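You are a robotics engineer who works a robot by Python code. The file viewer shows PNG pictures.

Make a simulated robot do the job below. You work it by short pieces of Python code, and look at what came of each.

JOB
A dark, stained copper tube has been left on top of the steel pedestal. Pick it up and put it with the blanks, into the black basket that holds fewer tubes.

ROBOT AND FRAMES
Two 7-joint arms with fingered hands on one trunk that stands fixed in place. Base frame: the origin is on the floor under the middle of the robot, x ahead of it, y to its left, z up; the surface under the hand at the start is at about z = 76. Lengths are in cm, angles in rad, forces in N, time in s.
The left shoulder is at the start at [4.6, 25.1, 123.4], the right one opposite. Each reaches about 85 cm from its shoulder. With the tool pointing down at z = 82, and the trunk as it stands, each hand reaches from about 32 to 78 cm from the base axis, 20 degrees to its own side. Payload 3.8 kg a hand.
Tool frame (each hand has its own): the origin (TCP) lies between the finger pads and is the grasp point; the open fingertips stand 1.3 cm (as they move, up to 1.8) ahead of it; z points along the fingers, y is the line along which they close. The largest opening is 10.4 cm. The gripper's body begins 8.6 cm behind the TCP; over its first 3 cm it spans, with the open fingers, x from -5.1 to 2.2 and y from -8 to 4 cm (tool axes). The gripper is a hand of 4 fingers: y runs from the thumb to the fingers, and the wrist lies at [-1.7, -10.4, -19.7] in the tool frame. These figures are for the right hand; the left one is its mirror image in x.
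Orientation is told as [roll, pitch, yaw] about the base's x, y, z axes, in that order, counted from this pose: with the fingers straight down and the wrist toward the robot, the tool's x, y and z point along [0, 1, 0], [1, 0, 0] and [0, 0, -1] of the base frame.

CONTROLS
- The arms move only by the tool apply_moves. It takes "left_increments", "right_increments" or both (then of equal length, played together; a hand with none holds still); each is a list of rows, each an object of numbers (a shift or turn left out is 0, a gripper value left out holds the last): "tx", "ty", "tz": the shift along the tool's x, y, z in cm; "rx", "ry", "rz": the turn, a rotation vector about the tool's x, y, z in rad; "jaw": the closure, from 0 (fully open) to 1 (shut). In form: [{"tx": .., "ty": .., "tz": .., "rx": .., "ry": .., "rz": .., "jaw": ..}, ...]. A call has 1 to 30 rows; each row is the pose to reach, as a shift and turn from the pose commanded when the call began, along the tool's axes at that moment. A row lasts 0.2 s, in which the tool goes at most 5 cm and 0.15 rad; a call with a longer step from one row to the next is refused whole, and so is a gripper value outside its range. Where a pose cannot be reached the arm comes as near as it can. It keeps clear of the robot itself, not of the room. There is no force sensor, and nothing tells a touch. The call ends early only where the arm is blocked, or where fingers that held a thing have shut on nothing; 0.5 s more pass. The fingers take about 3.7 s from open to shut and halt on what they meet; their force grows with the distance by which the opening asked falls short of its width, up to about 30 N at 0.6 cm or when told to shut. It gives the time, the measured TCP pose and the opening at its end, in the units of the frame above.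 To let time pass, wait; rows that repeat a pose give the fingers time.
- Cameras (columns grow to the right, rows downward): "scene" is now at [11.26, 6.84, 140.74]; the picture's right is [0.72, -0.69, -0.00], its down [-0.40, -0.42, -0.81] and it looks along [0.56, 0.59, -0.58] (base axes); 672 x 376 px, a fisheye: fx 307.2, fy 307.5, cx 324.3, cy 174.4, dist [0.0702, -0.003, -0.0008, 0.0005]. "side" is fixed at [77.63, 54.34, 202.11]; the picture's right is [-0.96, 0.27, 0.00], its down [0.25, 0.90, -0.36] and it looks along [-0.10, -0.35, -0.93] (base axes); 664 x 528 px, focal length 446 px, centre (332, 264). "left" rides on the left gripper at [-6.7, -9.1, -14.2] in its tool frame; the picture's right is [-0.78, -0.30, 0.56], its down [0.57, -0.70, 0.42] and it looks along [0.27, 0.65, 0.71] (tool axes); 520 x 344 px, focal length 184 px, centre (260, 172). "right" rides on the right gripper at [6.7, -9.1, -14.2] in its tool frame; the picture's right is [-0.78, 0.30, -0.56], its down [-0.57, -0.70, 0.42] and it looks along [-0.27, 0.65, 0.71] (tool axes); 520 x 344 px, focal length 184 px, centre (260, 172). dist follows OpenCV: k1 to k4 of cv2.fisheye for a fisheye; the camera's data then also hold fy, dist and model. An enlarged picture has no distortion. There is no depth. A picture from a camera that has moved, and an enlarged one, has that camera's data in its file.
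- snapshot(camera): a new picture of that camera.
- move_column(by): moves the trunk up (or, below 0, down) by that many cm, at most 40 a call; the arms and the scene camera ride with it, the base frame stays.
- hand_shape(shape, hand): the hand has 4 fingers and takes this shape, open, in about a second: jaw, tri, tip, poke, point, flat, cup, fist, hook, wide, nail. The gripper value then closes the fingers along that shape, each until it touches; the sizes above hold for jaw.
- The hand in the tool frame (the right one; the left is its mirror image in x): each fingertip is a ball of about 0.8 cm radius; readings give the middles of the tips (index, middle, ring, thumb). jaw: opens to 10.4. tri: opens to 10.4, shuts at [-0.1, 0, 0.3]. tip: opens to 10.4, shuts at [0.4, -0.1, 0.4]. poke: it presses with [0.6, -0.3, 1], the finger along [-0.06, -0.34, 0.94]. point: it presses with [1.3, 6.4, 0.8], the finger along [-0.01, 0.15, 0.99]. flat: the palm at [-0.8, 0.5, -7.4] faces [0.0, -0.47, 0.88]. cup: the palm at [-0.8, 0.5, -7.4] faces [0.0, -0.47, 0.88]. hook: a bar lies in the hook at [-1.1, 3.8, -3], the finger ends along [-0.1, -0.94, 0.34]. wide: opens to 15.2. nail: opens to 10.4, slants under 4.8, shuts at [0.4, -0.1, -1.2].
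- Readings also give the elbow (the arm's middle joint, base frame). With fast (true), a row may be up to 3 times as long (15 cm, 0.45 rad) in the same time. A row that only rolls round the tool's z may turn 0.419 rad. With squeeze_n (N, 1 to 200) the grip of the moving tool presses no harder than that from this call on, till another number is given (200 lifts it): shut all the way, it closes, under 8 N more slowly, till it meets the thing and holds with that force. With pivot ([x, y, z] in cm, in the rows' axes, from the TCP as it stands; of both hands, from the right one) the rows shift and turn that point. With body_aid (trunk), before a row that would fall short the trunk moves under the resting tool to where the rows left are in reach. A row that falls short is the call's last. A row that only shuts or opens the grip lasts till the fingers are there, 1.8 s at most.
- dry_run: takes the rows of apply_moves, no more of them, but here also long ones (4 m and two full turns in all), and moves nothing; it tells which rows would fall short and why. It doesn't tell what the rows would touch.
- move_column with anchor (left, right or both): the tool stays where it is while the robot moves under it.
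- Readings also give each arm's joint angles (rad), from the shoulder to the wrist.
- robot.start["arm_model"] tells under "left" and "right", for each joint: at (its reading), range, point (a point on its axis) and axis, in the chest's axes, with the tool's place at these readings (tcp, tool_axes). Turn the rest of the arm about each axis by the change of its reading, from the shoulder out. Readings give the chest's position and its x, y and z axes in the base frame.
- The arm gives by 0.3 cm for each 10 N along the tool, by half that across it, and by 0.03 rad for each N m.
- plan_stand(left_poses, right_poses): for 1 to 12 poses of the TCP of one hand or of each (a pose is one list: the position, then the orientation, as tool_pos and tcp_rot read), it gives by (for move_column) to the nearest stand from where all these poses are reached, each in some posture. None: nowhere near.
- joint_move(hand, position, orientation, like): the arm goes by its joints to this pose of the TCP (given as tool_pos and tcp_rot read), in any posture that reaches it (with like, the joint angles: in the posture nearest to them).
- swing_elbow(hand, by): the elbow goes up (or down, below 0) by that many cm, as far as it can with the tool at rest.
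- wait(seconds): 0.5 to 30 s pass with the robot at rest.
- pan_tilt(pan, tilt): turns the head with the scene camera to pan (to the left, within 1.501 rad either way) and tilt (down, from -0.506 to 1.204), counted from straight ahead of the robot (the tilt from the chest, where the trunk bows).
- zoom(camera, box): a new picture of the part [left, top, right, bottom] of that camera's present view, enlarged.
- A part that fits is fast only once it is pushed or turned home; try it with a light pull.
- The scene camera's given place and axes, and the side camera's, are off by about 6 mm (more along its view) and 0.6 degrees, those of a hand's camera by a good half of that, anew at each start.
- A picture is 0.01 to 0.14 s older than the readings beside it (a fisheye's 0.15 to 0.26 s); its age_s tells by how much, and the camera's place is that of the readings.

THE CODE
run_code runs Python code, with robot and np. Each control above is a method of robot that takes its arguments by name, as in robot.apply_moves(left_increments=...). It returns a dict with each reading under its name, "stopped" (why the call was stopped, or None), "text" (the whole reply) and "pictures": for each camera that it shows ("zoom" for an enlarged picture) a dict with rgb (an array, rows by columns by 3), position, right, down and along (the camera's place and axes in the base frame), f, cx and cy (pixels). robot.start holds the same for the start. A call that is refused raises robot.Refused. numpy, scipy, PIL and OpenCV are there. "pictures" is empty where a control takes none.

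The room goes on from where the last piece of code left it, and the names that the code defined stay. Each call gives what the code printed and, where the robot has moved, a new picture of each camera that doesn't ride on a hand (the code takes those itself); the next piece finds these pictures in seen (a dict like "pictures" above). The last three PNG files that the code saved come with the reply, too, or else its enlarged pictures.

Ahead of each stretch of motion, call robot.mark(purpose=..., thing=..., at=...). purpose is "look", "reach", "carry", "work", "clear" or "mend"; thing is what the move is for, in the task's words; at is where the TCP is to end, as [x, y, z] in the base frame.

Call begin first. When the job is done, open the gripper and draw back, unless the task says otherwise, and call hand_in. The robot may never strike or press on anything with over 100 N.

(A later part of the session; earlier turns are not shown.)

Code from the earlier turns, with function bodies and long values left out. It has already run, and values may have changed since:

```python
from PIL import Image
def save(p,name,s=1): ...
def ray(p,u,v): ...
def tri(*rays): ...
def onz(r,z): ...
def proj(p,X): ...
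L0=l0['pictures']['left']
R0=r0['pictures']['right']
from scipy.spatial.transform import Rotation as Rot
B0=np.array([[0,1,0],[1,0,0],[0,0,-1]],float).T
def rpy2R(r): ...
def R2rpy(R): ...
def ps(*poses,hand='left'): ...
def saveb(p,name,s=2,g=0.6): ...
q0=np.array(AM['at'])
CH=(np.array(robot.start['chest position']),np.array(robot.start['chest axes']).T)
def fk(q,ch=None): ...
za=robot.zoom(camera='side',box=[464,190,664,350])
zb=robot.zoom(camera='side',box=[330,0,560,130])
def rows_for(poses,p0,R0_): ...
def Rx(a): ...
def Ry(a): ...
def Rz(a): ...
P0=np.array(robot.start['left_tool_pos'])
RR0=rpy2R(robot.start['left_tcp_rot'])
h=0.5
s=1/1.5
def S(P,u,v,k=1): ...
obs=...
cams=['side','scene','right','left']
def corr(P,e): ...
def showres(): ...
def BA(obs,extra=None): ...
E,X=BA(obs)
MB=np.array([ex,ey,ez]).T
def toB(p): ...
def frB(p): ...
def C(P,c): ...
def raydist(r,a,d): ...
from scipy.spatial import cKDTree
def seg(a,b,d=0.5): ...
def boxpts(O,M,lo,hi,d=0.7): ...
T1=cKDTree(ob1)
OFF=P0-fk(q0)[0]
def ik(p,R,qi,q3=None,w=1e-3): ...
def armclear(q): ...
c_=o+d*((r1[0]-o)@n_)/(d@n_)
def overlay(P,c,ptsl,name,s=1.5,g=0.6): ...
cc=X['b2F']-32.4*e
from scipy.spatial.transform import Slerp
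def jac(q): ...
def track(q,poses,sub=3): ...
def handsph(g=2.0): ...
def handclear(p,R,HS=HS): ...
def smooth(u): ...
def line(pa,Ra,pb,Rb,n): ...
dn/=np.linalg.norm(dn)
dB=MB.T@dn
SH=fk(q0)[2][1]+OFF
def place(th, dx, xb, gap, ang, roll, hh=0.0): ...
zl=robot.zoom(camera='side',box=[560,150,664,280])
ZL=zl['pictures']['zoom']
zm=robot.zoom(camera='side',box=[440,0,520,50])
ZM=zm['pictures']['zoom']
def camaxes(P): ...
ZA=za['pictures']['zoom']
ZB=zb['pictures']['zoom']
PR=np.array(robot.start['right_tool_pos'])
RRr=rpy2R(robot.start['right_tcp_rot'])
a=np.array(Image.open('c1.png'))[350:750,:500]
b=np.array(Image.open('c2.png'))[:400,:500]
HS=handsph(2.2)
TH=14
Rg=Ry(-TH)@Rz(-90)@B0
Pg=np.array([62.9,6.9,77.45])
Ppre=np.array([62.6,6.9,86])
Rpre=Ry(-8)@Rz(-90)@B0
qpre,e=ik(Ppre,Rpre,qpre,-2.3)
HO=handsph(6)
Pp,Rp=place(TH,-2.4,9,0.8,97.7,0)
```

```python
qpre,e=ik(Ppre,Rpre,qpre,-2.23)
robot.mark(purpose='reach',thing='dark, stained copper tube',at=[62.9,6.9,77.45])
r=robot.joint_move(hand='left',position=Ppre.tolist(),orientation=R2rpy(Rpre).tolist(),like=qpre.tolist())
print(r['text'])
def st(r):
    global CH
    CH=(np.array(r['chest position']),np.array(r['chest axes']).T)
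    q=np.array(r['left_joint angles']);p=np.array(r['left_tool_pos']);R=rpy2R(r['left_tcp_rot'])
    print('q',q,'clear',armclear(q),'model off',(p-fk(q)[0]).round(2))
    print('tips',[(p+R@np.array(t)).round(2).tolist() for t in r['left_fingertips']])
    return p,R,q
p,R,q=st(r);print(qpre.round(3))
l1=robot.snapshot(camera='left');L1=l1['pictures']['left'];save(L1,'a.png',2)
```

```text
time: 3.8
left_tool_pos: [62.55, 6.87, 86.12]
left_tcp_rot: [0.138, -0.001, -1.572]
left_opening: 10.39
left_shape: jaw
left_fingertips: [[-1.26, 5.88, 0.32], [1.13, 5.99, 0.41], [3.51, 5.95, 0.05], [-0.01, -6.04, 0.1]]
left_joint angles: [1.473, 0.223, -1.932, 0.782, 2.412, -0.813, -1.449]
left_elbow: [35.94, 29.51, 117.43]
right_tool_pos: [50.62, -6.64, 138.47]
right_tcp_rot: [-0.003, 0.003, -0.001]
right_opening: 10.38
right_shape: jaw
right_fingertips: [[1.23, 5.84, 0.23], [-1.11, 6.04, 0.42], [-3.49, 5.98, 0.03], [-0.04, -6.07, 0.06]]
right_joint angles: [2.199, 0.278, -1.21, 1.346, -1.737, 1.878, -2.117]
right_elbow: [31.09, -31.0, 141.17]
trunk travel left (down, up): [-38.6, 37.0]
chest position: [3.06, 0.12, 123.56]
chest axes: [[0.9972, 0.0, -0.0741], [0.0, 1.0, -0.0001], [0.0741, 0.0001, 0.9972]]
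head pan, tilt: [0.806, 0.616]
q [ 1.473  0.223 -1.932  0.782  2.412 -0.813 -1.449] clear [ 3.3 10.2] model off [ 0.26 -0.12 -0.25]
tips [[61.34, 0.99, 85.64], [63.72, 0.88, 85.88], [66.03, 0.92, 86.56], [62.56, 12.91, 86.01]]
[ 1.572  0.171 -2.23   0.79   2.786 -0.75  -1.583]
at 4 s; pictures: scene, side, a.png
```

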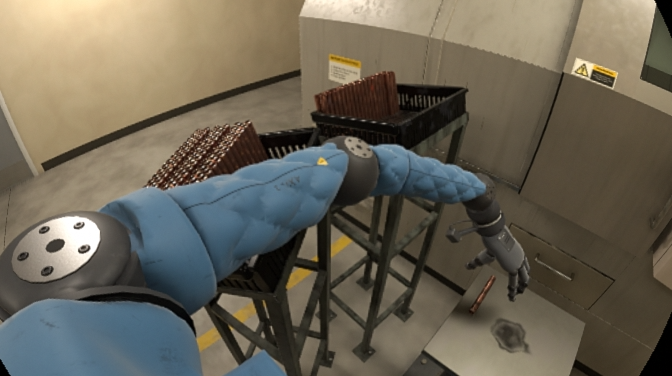

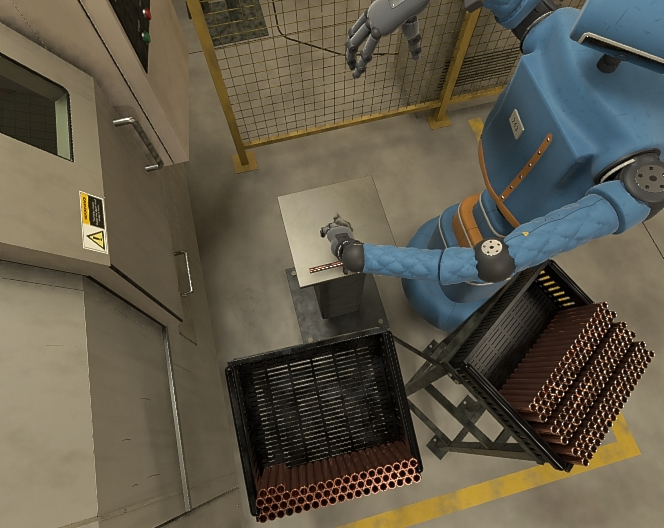

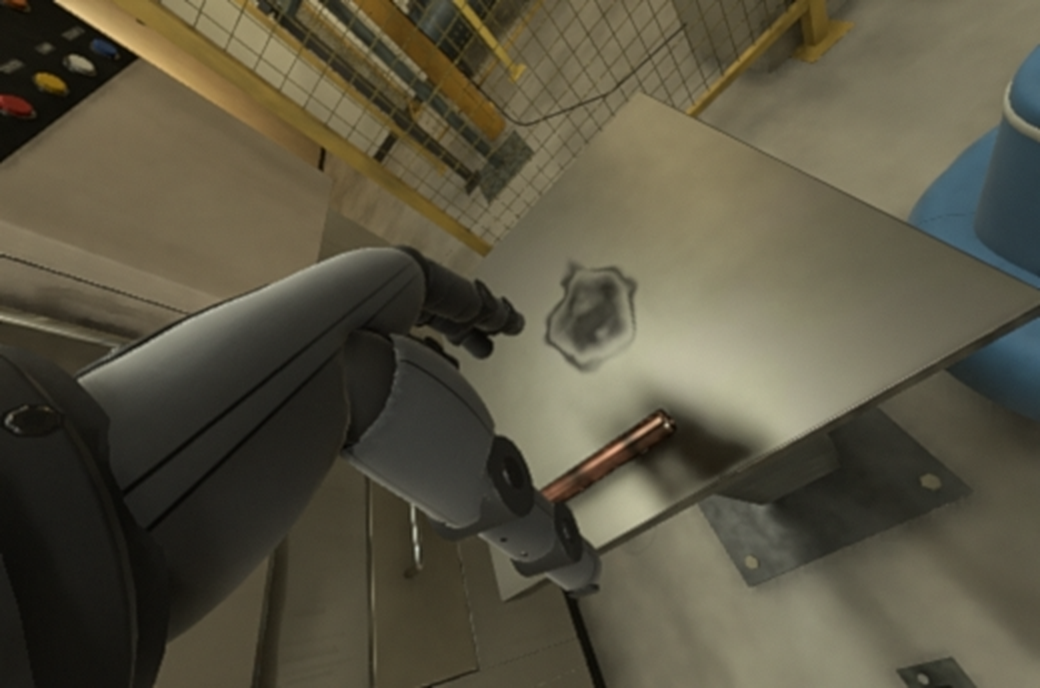

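```python
zn=robot.zoom(camera='side',box=[500,205,610,293]);ZN=zn['pictures']['zoom']
zo=robot.zoom(camera='scene',box=[200,200,320,320]);ZO=zo['pictures']['zoom']
zp=robot.zoom(camera='left',box=[215,185,395,305]);ZP=zp['pictures']['zoom']
_,_,pts=fk(q);u=(pts[2]-pts[1]);u/=np.linalg.norm(u)
overlay(ZN,'side',[seg(pts[1],pts[1]+32*u,2),c_,cc],'a.png',1.5,0.6)
overlay(ZO,'scene',[seg(pts[1],pts[1]+32*u,2),c_,cc],'b.png',1.5,0.6)
overlay(ZP,'left',[seg(X['tN'],X['tF'],1),X['pFL']],'c.png',2,0.8)
```

```text
at 4 s; pictures: a.png, b.png, c.png
```

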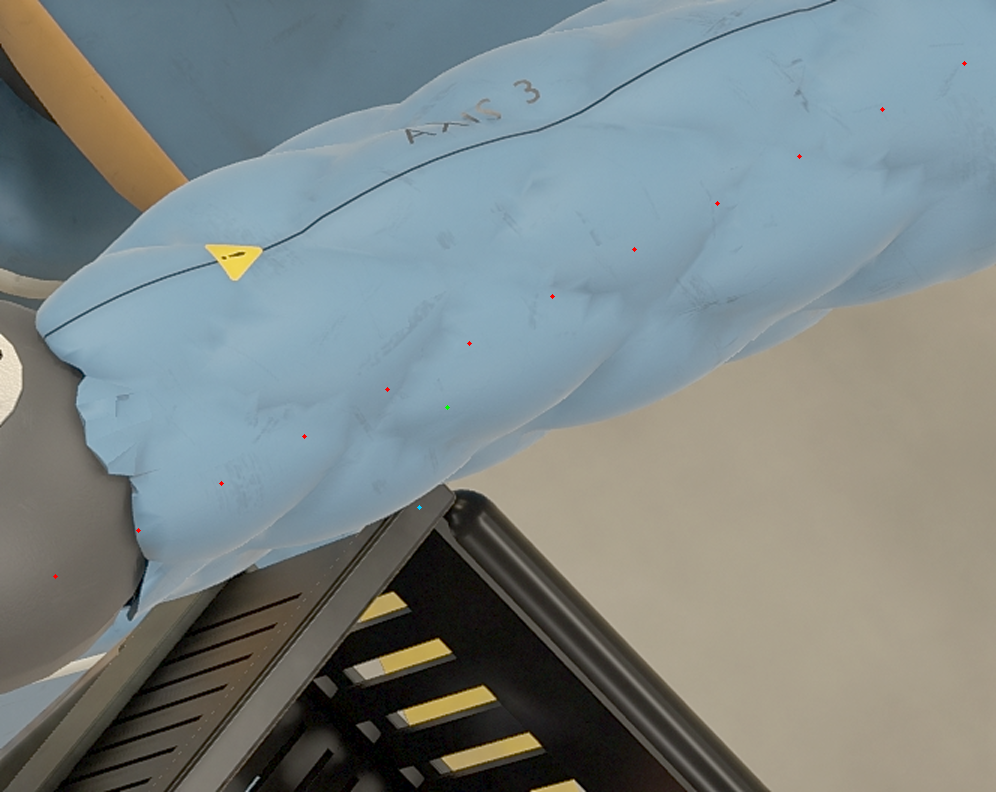

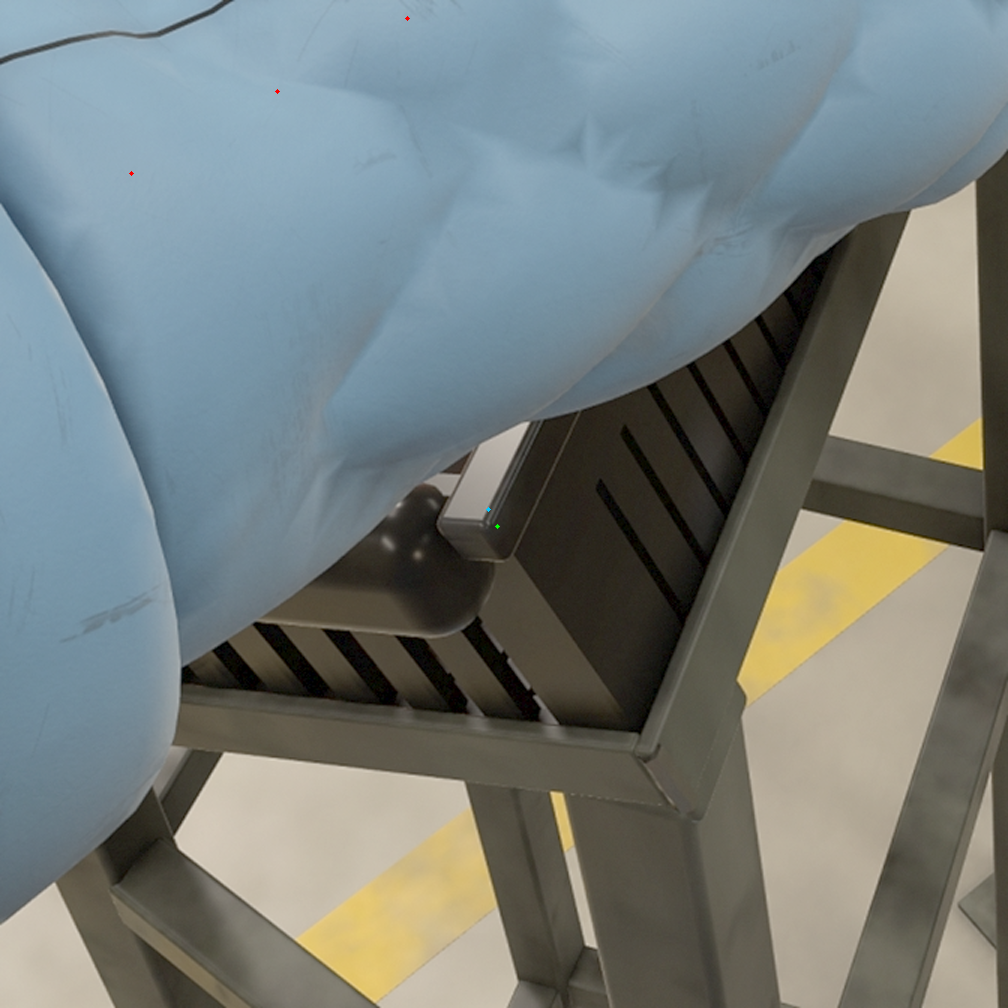

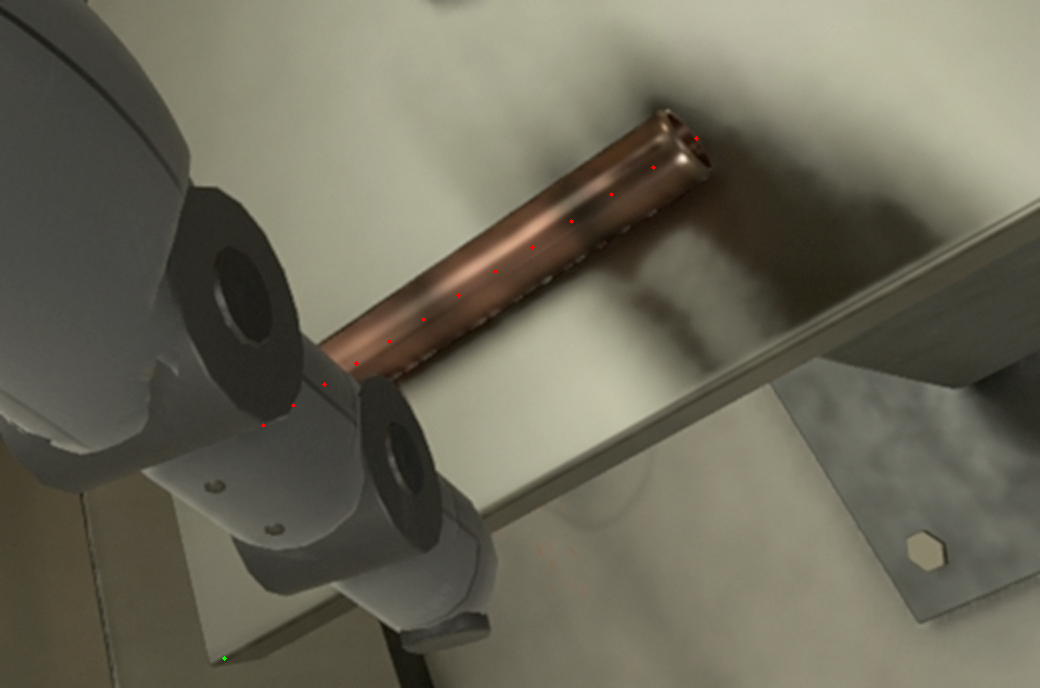

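```python
obs['b2N']=[('side',S(ZN,443,484,s)),('scene',S(ZO,492,523,s))]
obs['tN'].append(('left',S(ZP,687,143,h)))
obs['pFL'].append(('left',S(ZP,212,662,h)))
obs['pNR'].append(('left',S(L1,639,93,h)))
obs['boltFL'].append(('left',S(ZP,927,551,h)))
tips0=np.array(robot.start['left_fingertips'])
print('thumb px nominal',proj(ZP,p+R@tips0[3])*2,'corr',proj(C(ZP,'left'),p+R@tips0[3])*2)
print('index px nominal',proj(L1,p+R@tips0[0])*2,'corr',proj(C(L1,'left'),p+R@tips0[0])*2)
p1,R1=p.copy(),R.copy()
def extra(E,X):
    o=list((proj(corr(ZP,E['left']),p1+R1@tips0[3])*2-[437,568])/8)
    o+=list((proj(corr(L1,E['left']),p1+R1@tips0[0])*2-[513,323])/2.5)
    o+=list((proj(corr(ZL,E['side']),L0['position'])*2-[876,312])/10)
    o+=list((proj(corr(ZB,E['side']),PR+RRr@np.array(robot.start['right_fingertips'][0]))*1.5-[118,324])/4)
    o+=list((proj(corr(ZB,E['side']),PR+RRr@np.array(robot.start['right_fingertips'][3]))*1.5-[375,246])/4)
    return o
E,X=BA(obs,extra)
for c in cams: print(c,E[c].round(4))
for n in X: print(n,X[n].round(2))
print(np.round(extra(E,X),1))
for uv in ((182,665),(310,580),(470,450),(650,385),(850,235)):
    print(uv,raydist(ray(C(ZO,'scene'),uv[0]*s,uv[1]*s),pts[1],u))
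for uv in ((258,568),(470,475),(620,415),(830,310)):
    print(uv,raydist(ray(C(ZN,'side'),uv[0]*s,uv[1]*s),pts[1],u))
```

```text
thumb px nominal [399.29341112 510.64858475] corr [432.40006777 552.53492183]
index px nominal [508.78797106 322.33374733] corr [513.96981594 322.91403278]
rms 0.6970073966920819 3.1341295853446907
side [ 5.177e-01 -7.461e-01  4.283e-01 -6.000e-04 -7.300e-03 -6.300e-03]
scene [-0.2831  0.1026  0.5969 -0.0046  0.0038  0.0022]
right [ 0.0754  0.0313 -0.403  -0.0045  0.0012 -0.    ]
left [-2.961e-01 -7.460e-02  8.292e-01  4.500e-03 -3.000e-04 -1.100e-03]
pFL [75.8  10.68 76.15]
pNL [44.15 10.8  76.13]
pFR [ 75.83 -21.04  76.15]
pNR [ 44.1  -20.93  76.14]
tF [71.93  6.8  76.95]
tN [58.96  6.86 76.96]
boltFL [76.33 11.37  3.59]
boltNR [ 43.53 -22.02   2.18]
f1 [64.61 32.57  1.3 ]
f2 [93.63 31.5   1.19]
f3 [49.69 42.88  1.42]
f4 [24.97 27.71  1.33]
b1FR [ 93.39  34.89 113.77]
b1NR [ 61.11  36.09 112.67]
b1NL [ 62.31  64.94 105.55]
tt1 [ 63.84  64.28 110.39]
tt3 [ 63.8   61.67 111.11]
tt4 [ 91.64  59.33 112.47]
b2F [ 48.83  47.17 112.13]
b2t1 [ 39.08  58.03 113.33]
b2t2 [ 14.78  43.1  110.72]
w1 [112.63  -1.62 127.75]
w2 [112.72  10.71 127.55]
w3 [110.22  10.75 123.4 ]
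b2N [ 21.14  29.85 109.59]
[-0.6 -0.9  0.3  0.6  0.6  1.5  0.6 -0.1  0.7 -0.9]
(182, 665) (4.66, 10.2)
(310, 580) (4.79, 11.8)
(470, 450) (4.75, 14.3)
(650, 385) (5.5, 16.7)
(850, 235) (5.66, 20.7)
(258, 568) (-1.9, 28.2)
(470, 475) (-2.41, 23.1)
(620, 415) (-2.88, 19.6)
(830, 310) (-3.15, 14.4)
at 4 s; pictures: none, as the robot has not moved
```

```python
u2=pts[3]-pts[1];print(pts.round(1),pts[1]+32*u)
for uv in ((182,665),(310,580),(470,450),(650,385),(850,235)):
    print('scene',uv,raydist(ray(C(ZO,'scene'),uv[0]*s,uv[1]*s),pts[1],u2))
for uv in ((258,568),(470,475),(620,415),(830,310),(145,210),(265,155),(400,103),(540,35)):
    print('side',uv,raydist(ray(C(ZN,'side'),uv[0]*s,uv[1]*s),pts[1],u2))
O2=X['b2N'].copy();e1=X['b2F']-O2;L2=np.linalg.norm(e1);e1/=L2
e2=np.array([33.6,71.8,104.8])-X['b2F'];e2-=e1*(e1@e2);e2/=np.linalg.norm(e2);M2=np.array([e1,e2,np.cross(e1,e2)]).T
ob2=np.vstack([boxpts(O2,M2,[0,0,-9.5],[L2,30,0]),boxpts(O2,M2,[-1.2,0.8,-2],[L2+1.2,29,0.1]),boxpts(O2,M2,[-0.2,-0.4,-9.5],[L2,30,-6.5]),boxpts(O2,M2,[1,13,0],[L2-1,29,5.2]),boxpts(np.array([23,30,0]),np.eye(3),[-2,-2,60],[2,2,101]),boxpts(np.array([48,45.5,0]),np.eye(3),[-2,-2,60],[2,2,102]),seg([50,45.5,104.5],[61,34.5,105])])
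T2=cKDTree(ob2)
def armclear(q):
    p,R,pt=fk(q)
    up=seg(pt[1],pt[3]);fo=seg(pt[5],pt[3])
    return np.round([min(T.query(up)[0].min()-4.8,T.query(fo)[0].min()-4.3) for T in (T2,T1)],1)
OFF=p-fk(q)[0]
print('now',armclear(q))
Pg=np.array([62.9,6.85,77.55])
path=line(p,R,Pg,Rg,6)
for (p_,R_),q_ in zip(path,track(q,path)): print('    ',p_.round(1),q_.round(2),fk(q_)[2][3].round(1),armclear(q_))
for th,x,roll,yaw in ((14,62.9,0,-90),(14,62.9,5,-90),(14,62.9,8,-90),(12,62.9,0,-90),(11,62.9,5,-90),(14,63.5,5,-90),(12,62.9,5,-85),(16,64,5,-90)):
    R_=Rx(roll)@Rz(yaw+90)@Ry(-th)@Rz(-90)@B0
    q_=track(q,line(p,R,[x,6.85,77.55],R_,6))[-1];print(th,x,roll,yaw,q_.round(2),fk(q_)[2][5].round(1),armclear(q_))
```

```text
[[  4.7  18.2 123.5]
 [  4.7  25.1 123.5]
 [ 14.   27.2 121.9]
 [ 36.1  29.5 117.1]
 [ 45.3  27.2 113.9]
 [ 61.1  17.4 106.1]
 [ 61.7  14.1 101.7]] [ 35.43017127  32.14212941 118.29517733]
scene (182, 665) (3.75, 10.5)
scene (310, 580) (3.73, 12.1)
scene (470, 450) (3.47, 14.5)
scene (650, 385) (4.0, 17.0)
scene (850, 235) (3.8, 21.0)
side (258, 568) (-4.11, 27.4)
side (470, 475) (-4.22, 22.3)
side (620, 415) (-4.41, 18.8)
side (830, 310) (-4.27, 13.7)
side (145, 210) (4.23, 25.9)
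side (265, 155) (4.2, 22.9)
side (400, 103) (3.97, 19.7)
side (540, 35) (4.01, 16.3)
now [ 5.2 11. ]
     [62.6  6.9 84.7] [ 1.44  0.21 -1.92  0.75  2.41 -0.8  -1.48] [ 35.9  29.1 116.1] [ 4.7 10.7]
     [62.7  6.9 83.3] [ 1.41  0.2  -1.92  0.72  2.41 -0.78 -1.51] [ 35.7  28.7 115.2] [ 4.2 10.5]
     [62.7  6.9 81.8] [ 1.38  0.19 -1.91  0.69  2.41 -0.76 -1.55] [ 35.5  28.3 114.2] [ 3.8 10.5]
     [62.8  6.9 80.4] [ 1.34  0.17 -1.9   0.66  2.41 -0.74 -1.59] [ 35.2  27.8 113.2] [ 3.4 10.7]
     [62.8  6.9 79. ] [ 1.31  0.15 -1.88  0.61  2.41 -0.73 -1.64] [ 34.9  27.2 112.1] [ 3.  10.9]
     [62.9  6.8 77.6] [ 1.27  0.13 -1.86  0.55  2.42 -0.72 -1.69] [ 34.5  26.4 111. ] [ 2.7 11.2]
14 62.9 0 -90 [ 1.27  0.13 -1.86  0.55  2.42 -0.72 -1.69] [59.5 17.4 97.3] [ 2.7 11.2]
14 62.9 5 -90 [ 1.31  0.1  -1.95  0.57  2.36 -0.7  -1.58] [59.5 15.7 98.1] [ 3.6 12.6]
14 62.9 8 -90 [ 1.33  0.08 -2.    0.57  2.33 -0.7  -1.52] [59.5 14.6 98.5] [ 4.1 13.5]
12 62.9 0 -90 [ 1.26  0.07 -1.85  0.43  2.44 -0.81 -1.72] [60.2 17.4 97.4] [ 3.3 11.3]
11 62.9 5 -90 [ 1.28  0.01 -1.92  0.37  2.4  -0.83 -1.64] [60.5 15.7 98.2] [ 4.2 12.9]
14 63.5 5 -90 [ 1.29  0.06 -1.93  0.46  2.38 -0.75 -1.63] [60.1 15.7 98.1] [ 3.9 12.8]
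12 62.9 5 -85 [ 1.32  0.1  -1.99  0.6   2.36 -0.66 -1.46] [59.3 15.4 98.2] [ 3.7 12.8]
16 64 5 -90 [ 1.29  0.07 -1.92  0.49  2.37 -0.71 -1.64] [59.9 15.7 98. ] [ 3.7 12.7]
at 4 s; pictures: none, as the robot has not moved
```

```python
Rg=Rx(1)@Ry(-13)@Rz(-90)@B0
CMD=[Ppre.copy(),Rpre.copy()]
def go(poses,**kw):
    rows=rows_for(poses,CMD[0],CMD[1])
    r=robot.apply_moves(left_increments=rows,**kw)
    CMD[0]=np.array(poses[-1][0],float);CMD[1]=poses[-1][1]
    print('stopped',r['stopped']);print('\n'.join(l for l in r['text'].split('\n') if not l.startswith('right')))
    return r
def ease(pa,Ra,pb,Rb,n,ja=None,jb=None):
    sl=Slerp([0,1],Rot.from_matrix([Ra,Rb]));o=[]
    for t in np.linspace(0,1,n+1)[1:]:
        u=smooth(t);o.append((np.array(pa)+u*(np.array(pb)-pa),sl(u).as_matrix(),None if ja is None else ja+t*(jb-ja)))
    return o
robot.mark(purpose='reach',thing='dark, stained copper tube',at=[62.9,6.85,77.6])
r=go(ease(CMD[0],CMD[1],[62.9,6.87,80.2],Rg,11,0.05,0.65))
p,R,q=st(r)
zq=robot.zoom(camera='left',box=[190,130,370,250]);ZQ=zq['pictures']['zoom']
zr=robot.zoom(camera='scene',box=[455,260,520,325]);ZR=zr['pictures']['zoom']
zs=robot.zoom(camera='right',box=[105,170,195,230]);ZS=zs['pictures']['zoom']
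tipsW=[p+R@np.array(t) for t in r['left_fingertips']]
for P,c,nm,sc in ((ZQ,'left','a.png',2),(ZR,'scene','b.png',1.5),(ZS,'right','c.png',2)):
    overlay(P,c,[seg(X['tN'],X['tF'],1),tipsW],nm,sc,0.75)
```

```text
stopped None
time: 6.4
left_tool_pos: [62.97, 6.93, 80.22]
left_tcp_rot: [0.227, 0.019, -1.571]
left_opening: 3.37
left_shape: jaw
left_fingertips: [[-0.91, 2.11, 0.4], [1.08, 2.43, 0.3], [3.17, 2.58, 0.05], [-0.02, -2.18, 0.21]]
left_joint angles: [1.344, 0.176, -1.885, 0.681, 2.351, -0.717, -1.557]
left_elbow: [35.3, 28.25, 113.0]
left joints allow a turn about the tool's z of: [0.175, -0.698]
trunk travel left (down, up): [-38.6, 37.0]
chest position: [3.06, 0.11, 123.56]
chest axes: [[0.9972, 0.0, -0.0741], [0.0, 1.0, -0.0001], [0.0741, 0.0001, 0.9972]]
head pan, tilt: [0.806, 0.616]
q [ 1.344  0.176 -1.885  0.681  2.351 -0.717 -1.557] clear [ 3.3 11.1] model off [ 0.31  0.05 -0.36]
tips [[62.17, 4.83, 79.59], [64.09, 4.5, 80.12], [66.07, 4.34, 80.84], [63.0, 9.11, 80.05]]
at 6 s; pictures: scene, side, a.png, b.png, c.png
```

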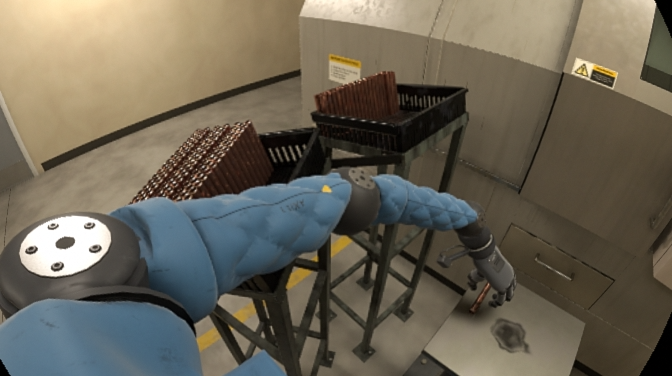

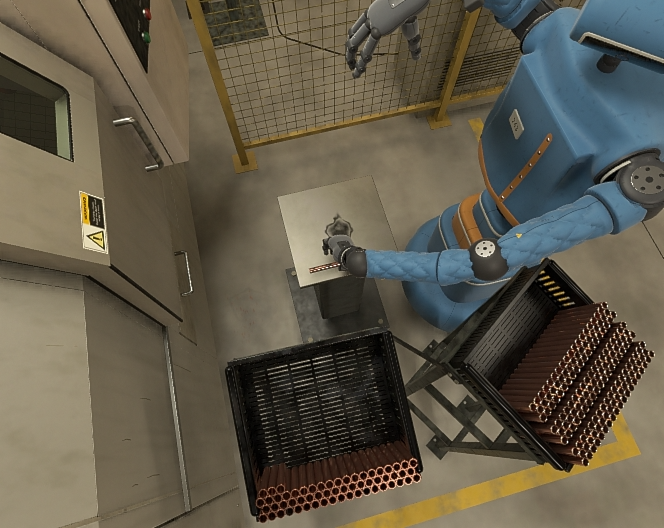

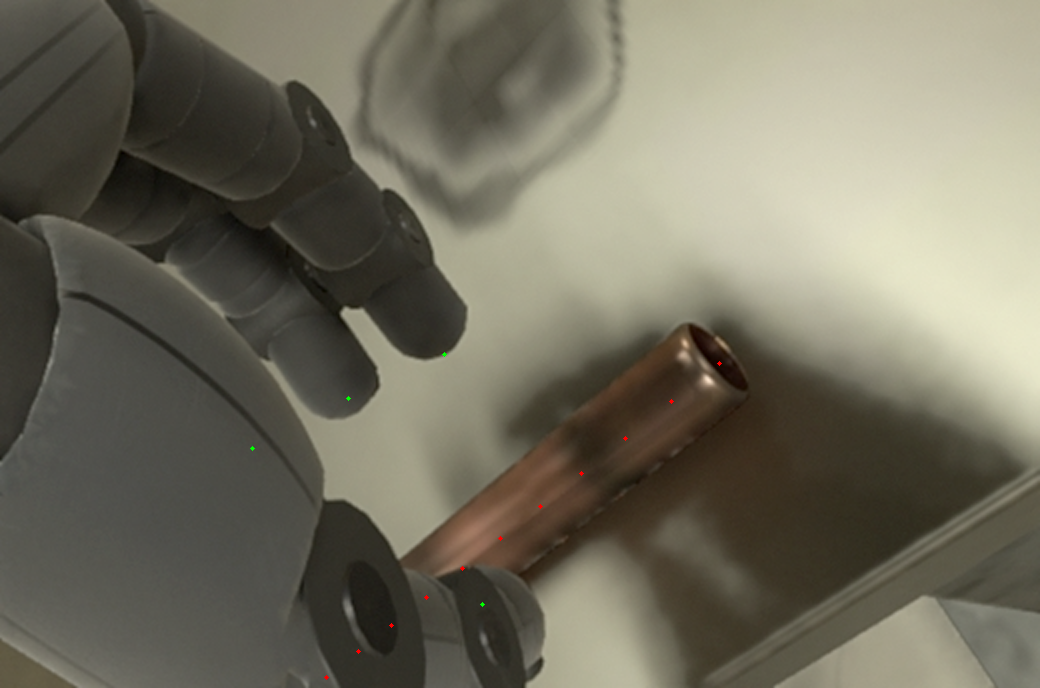

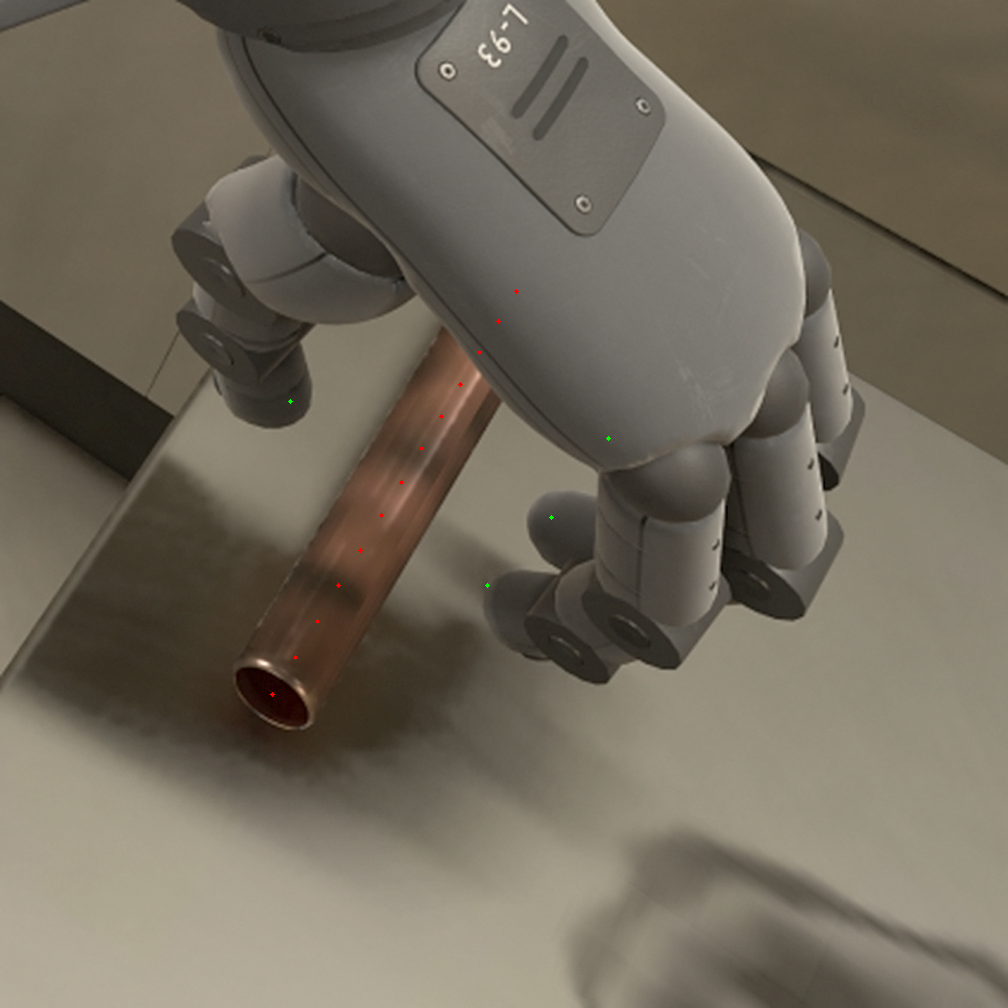

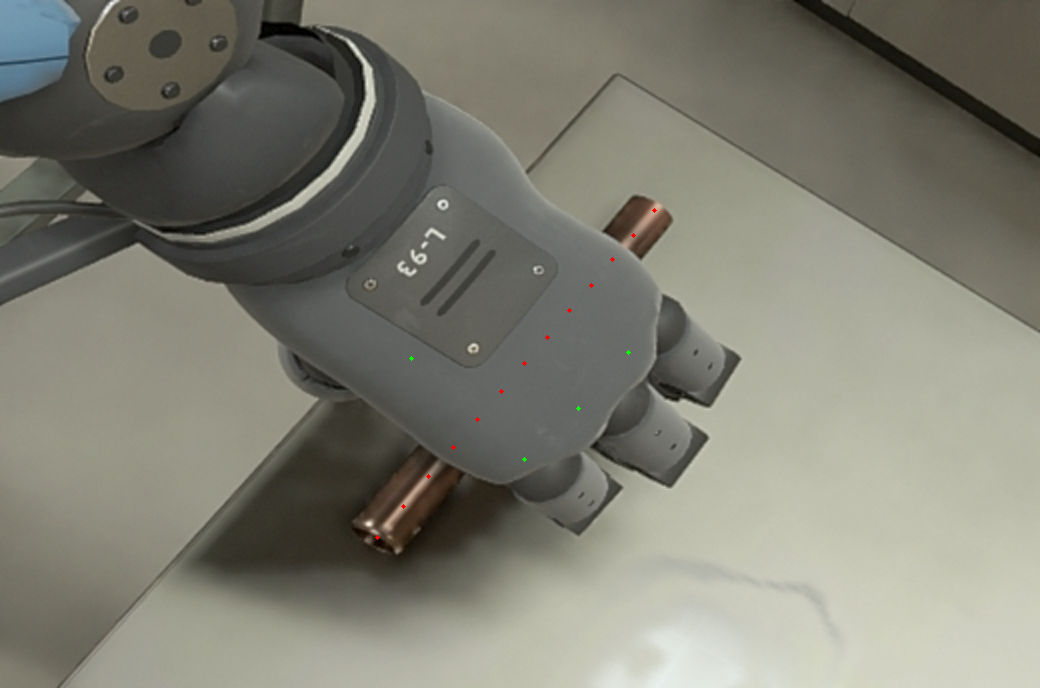

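```python
Rg=Rx(-1.5)@Ry(-12)@Rz(-90)@B0;Pg=np.array([62.7,6.82,77.35])
path=ease(CMD[0],CMD[1],Pg,Rg,5)
qq=track(q,path)[-1];print(qq.round(2),armclear(qq))
d=robot.dry_run(left_increments=rows_for(path,*CMD));print(d['text'])
if 'every row is in reach' in d['text']:
    r=go(path+[(Pg,Rg,1.0)],squeeze_n=15)
    p,R,q=st(r)
def look3():
    global ZQ,ZR,ZS
    ZQ=robot.zoom(camera='left',box=[190,130,370,250])['pictures']['zoom']
    uv=proj(C(robot.snapshot(camera='scene')['pictures']['scene'],'scene'),p)
    ZR=robot.zoom(camera='scene',box=[int(uv[0]-33),int(uv[1]-33),int(uv[0]+33),int(uv[1]+33)])['pictures']['zoom']
    uv=proj(C(robot.start['pictures']['side'],'side'),p)
    ZS=robot.zoom(camera='side',box=[int(uv[0]-55),int(uv[1]-44),int(uv[0]+55),int(uv[1]+44)])['pictures']['zoom']
def show3(tube):
    tipsW=[p+R@np.array(t) for t in r['left_fingertips']]
    for P,c,nm,sc in ((ZQ,'left','a.png',2),(ZR,'scene','b.png',1.5),(ZS,'side','c.png',1.5)):
        overlay(P,c,[seg(tube[0],tube[1],1),tipsW],nm,sc,0.75)
look3();show3((X['tN'],X['tF']))
```

```text
[ 1.24  0.09 -1.79  0.44  2.42 -0.81 -1.74] [ 2.9 10.9]
every row is in reach
left fingertips at the last pose, as now bent (base frame): [[61.9, 4.6, 76.8], [63.8, 4.3, 77.3], [65.8, 4.2, 78.1], [62.7, 8.9, 77.1]]
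stopped None
time: 9.7
left_tool_pos: [62.86, 6.64, 77.6]
left_tcp_rot: [0.209, -0.026, -1.574]
left_opening: 0.87
left_shape: jaw
left_fingertips: [[-0.78, 1.26, 0.38], [1.07, 1.13, 0.4], [2.98, 0.72, 0.09], [-0.03, -1.48, 0.29]]
left_joint angles: [1.239, 0.084, -1.773, 0.433, 2.396, -0.813, -1.733]
left_elbow: [34.24, 24.86, 110.22]
left joints allow a turn about the tool's z of: [0.0, -0.698]
trunk travel left (down, up): [-38.6, 37.0]
chest position: [3.01, 0.09, 123.56]
chest axes: [[0.9973, 0.0, -0.0737], [0.0, 1.0, 0.0001], [0.0737, -0.0001, 0.9973]]
head pan, tilt: [0.806, 0.616]
q [ 1.239  0.084 -1.773  0.433  2.396 -0.813 -1.733] clear [ 3.  11.1] model off [ 0.31 -0.11 -0.25]
tips [[62.17, 5.37, 77.1], [63.99, 5.5, 77.46], [65.79, 5.92, 78.15], [62.9, 8.11, 77.27]]
at 10 s; pictures: scene, side, a.png, b.png, c.png
```

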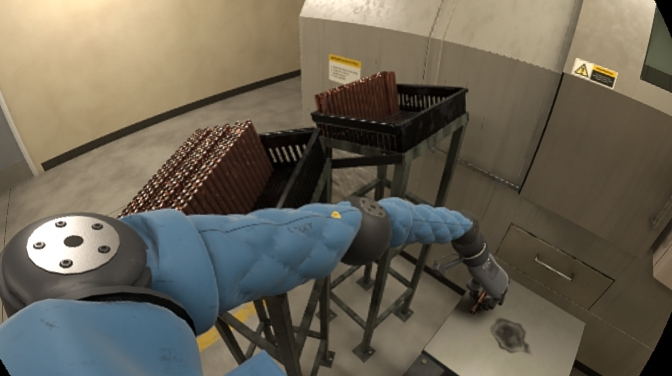

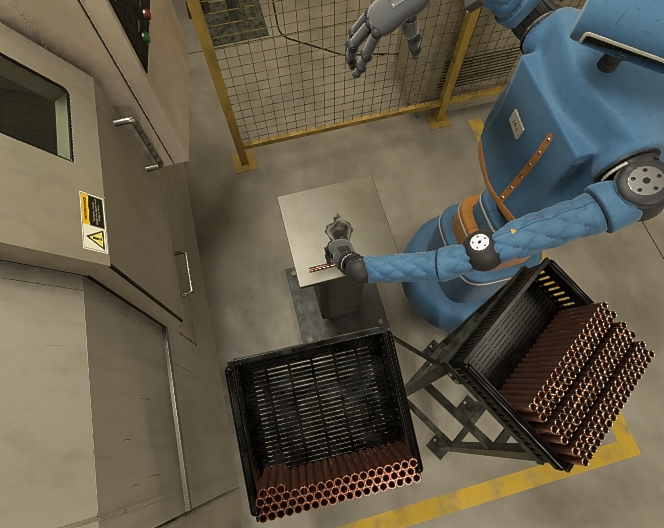

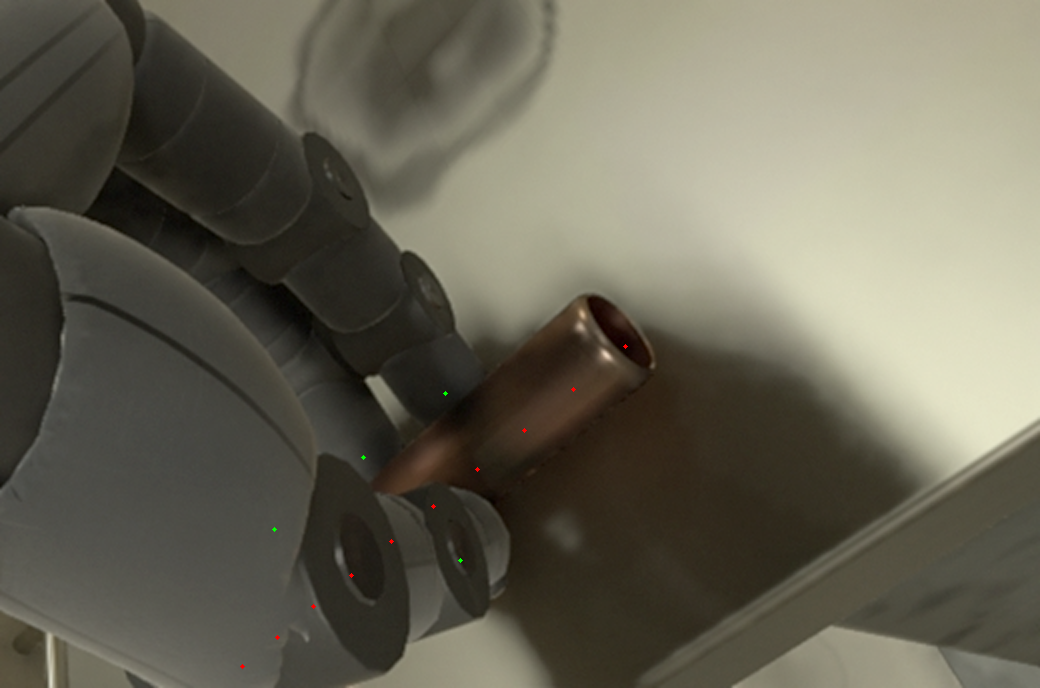

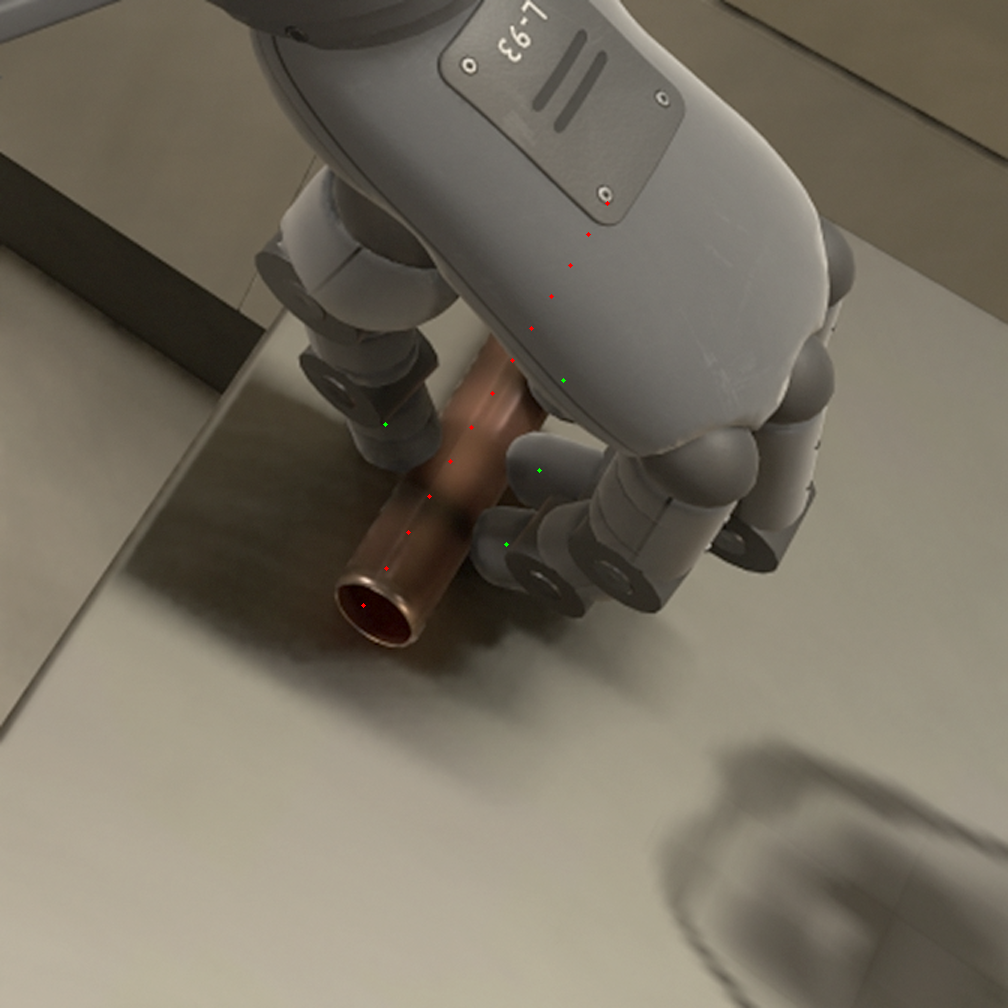

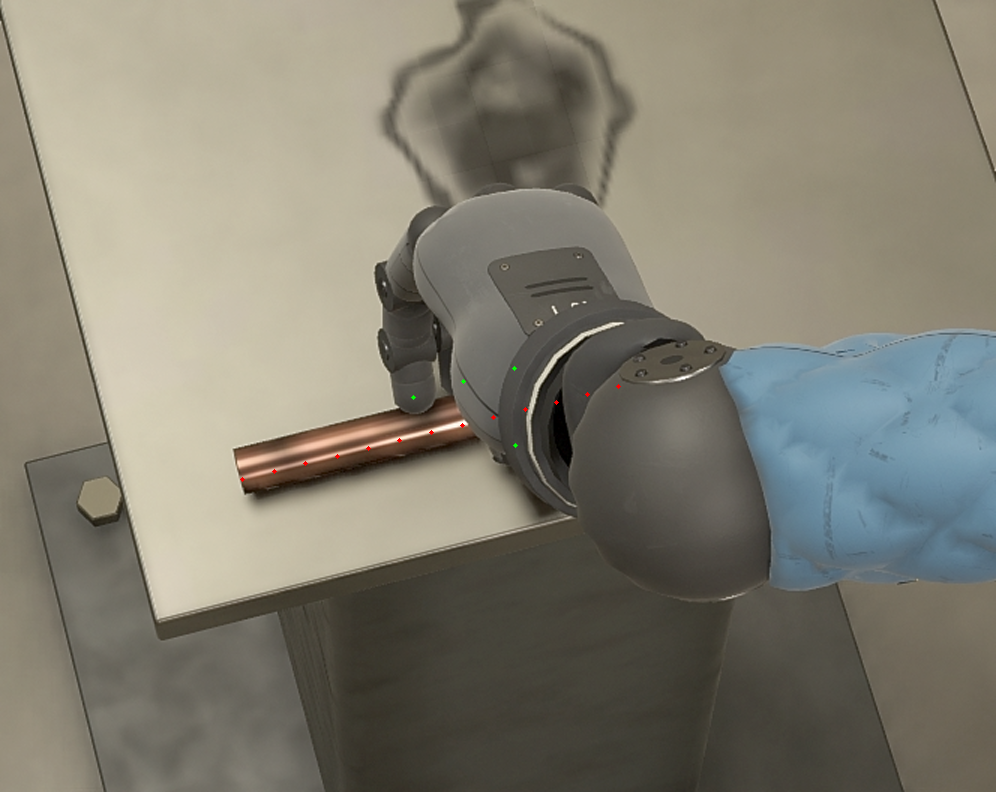

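```python
ex=X['b1FR']-X['b1NR'];ey=X['b1NL']-X['b1NR'];ex/=np.linalg.norm(ex);ez=np.cross(ex,ey);ez/=np.linalg.norm(ez);ey=np.cross(ez,ex)
MB=np.array([ex,ey,ez]).T;OB=X['b1NR'].copy()
ob1=np.vstack([boxpts(OB,MB,[-1.3,0,-9.5],[0.8,30,0.2]),boxpts(OB,MB,[31.6,0,-9.5],[33.6,30,0.2]),boxpts(OB,MB,[0,-0.3,-9.5],[32.4,1.2,0]),boxpts(OB,MB,[0.8,24.6,-8.3],[31.6,30,4.7]),boxpts(np.array([62.5,35.5,0]),np.eye(3),[-2,-2,60],[2,2,103])]);T1=cKDTree(ob1)
tubeT=[R.T@(X[k]+[0,-0.2,0]-p) for k in ('tN','tF')];print(tubeT)
robot.mark(purpose='carry',thing='dark, stained copper tube',at=[71.2,48.4,102.7])
r=go([(Pg+[0,0,dz],Rg) for dz in (0.3,0.8,1.5,2.3,3.1,3.9)])
p,R,q=st(r)
look3();show3([p+R@t for t in tubeT])
```

```text
[array([-3.94623541, -0.02840069, -0.18779673]), array([ 8.73782449e+00, -7.82772646e-03,  2.52208915e+00])]
stopped stopped in row 6 (left hand): the held thing left the tool; the commanded pose is now the measured one
time: 11.2
left_tool_pos: [62.72, 6.8, 81.3]
left_tcp_rot: [0.211, -0.022, -1.572]
left_opening: 0.02
left_shape: jaw
left_fingertips: [[-0.74, 0.45, 0.46], [1.15, 0.42, 0.37], [3.02, 0.4, 0.09], [0.01, -0.76, 0.25]]
left_joint angles: [1.339, 0.213, -1.82, 0.723, 2.325, -0.738, -1.55]
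left_elbow: [35.1, 29.3, 113.3]
left joints allow a turn about the tool's z of: [0.175, -0.698]
trunk travel left (down, up): [-38.6, 37.0]
chest position: [3.05, 0.11, 123.56]
chest axes: [[0.9973, 0.0, -0.074], [0.0, 1.0, -0.0001], [0.074, 0.0001, 0.9973]]
head pan, tilt: [0.806, 0.616]
stopped in row 6 (left hand): the held thing left the tool; the commanded pose is now the measured one
q [ 1.339  0.213 -1.82   0.723  2.325 -0.738 -1.55 ] clear [ 2.8 10.4] model off [ 0.3   0.01 -0.37]
tips [[62.09, 6.34, 80.71], [63.92, 6.38, 81.19], [65.69, 6.41, 81.85], [62.78, 7.55, 81.04]]
at 11 s; pictures: scene, side, a.png, b.png, c.png
```

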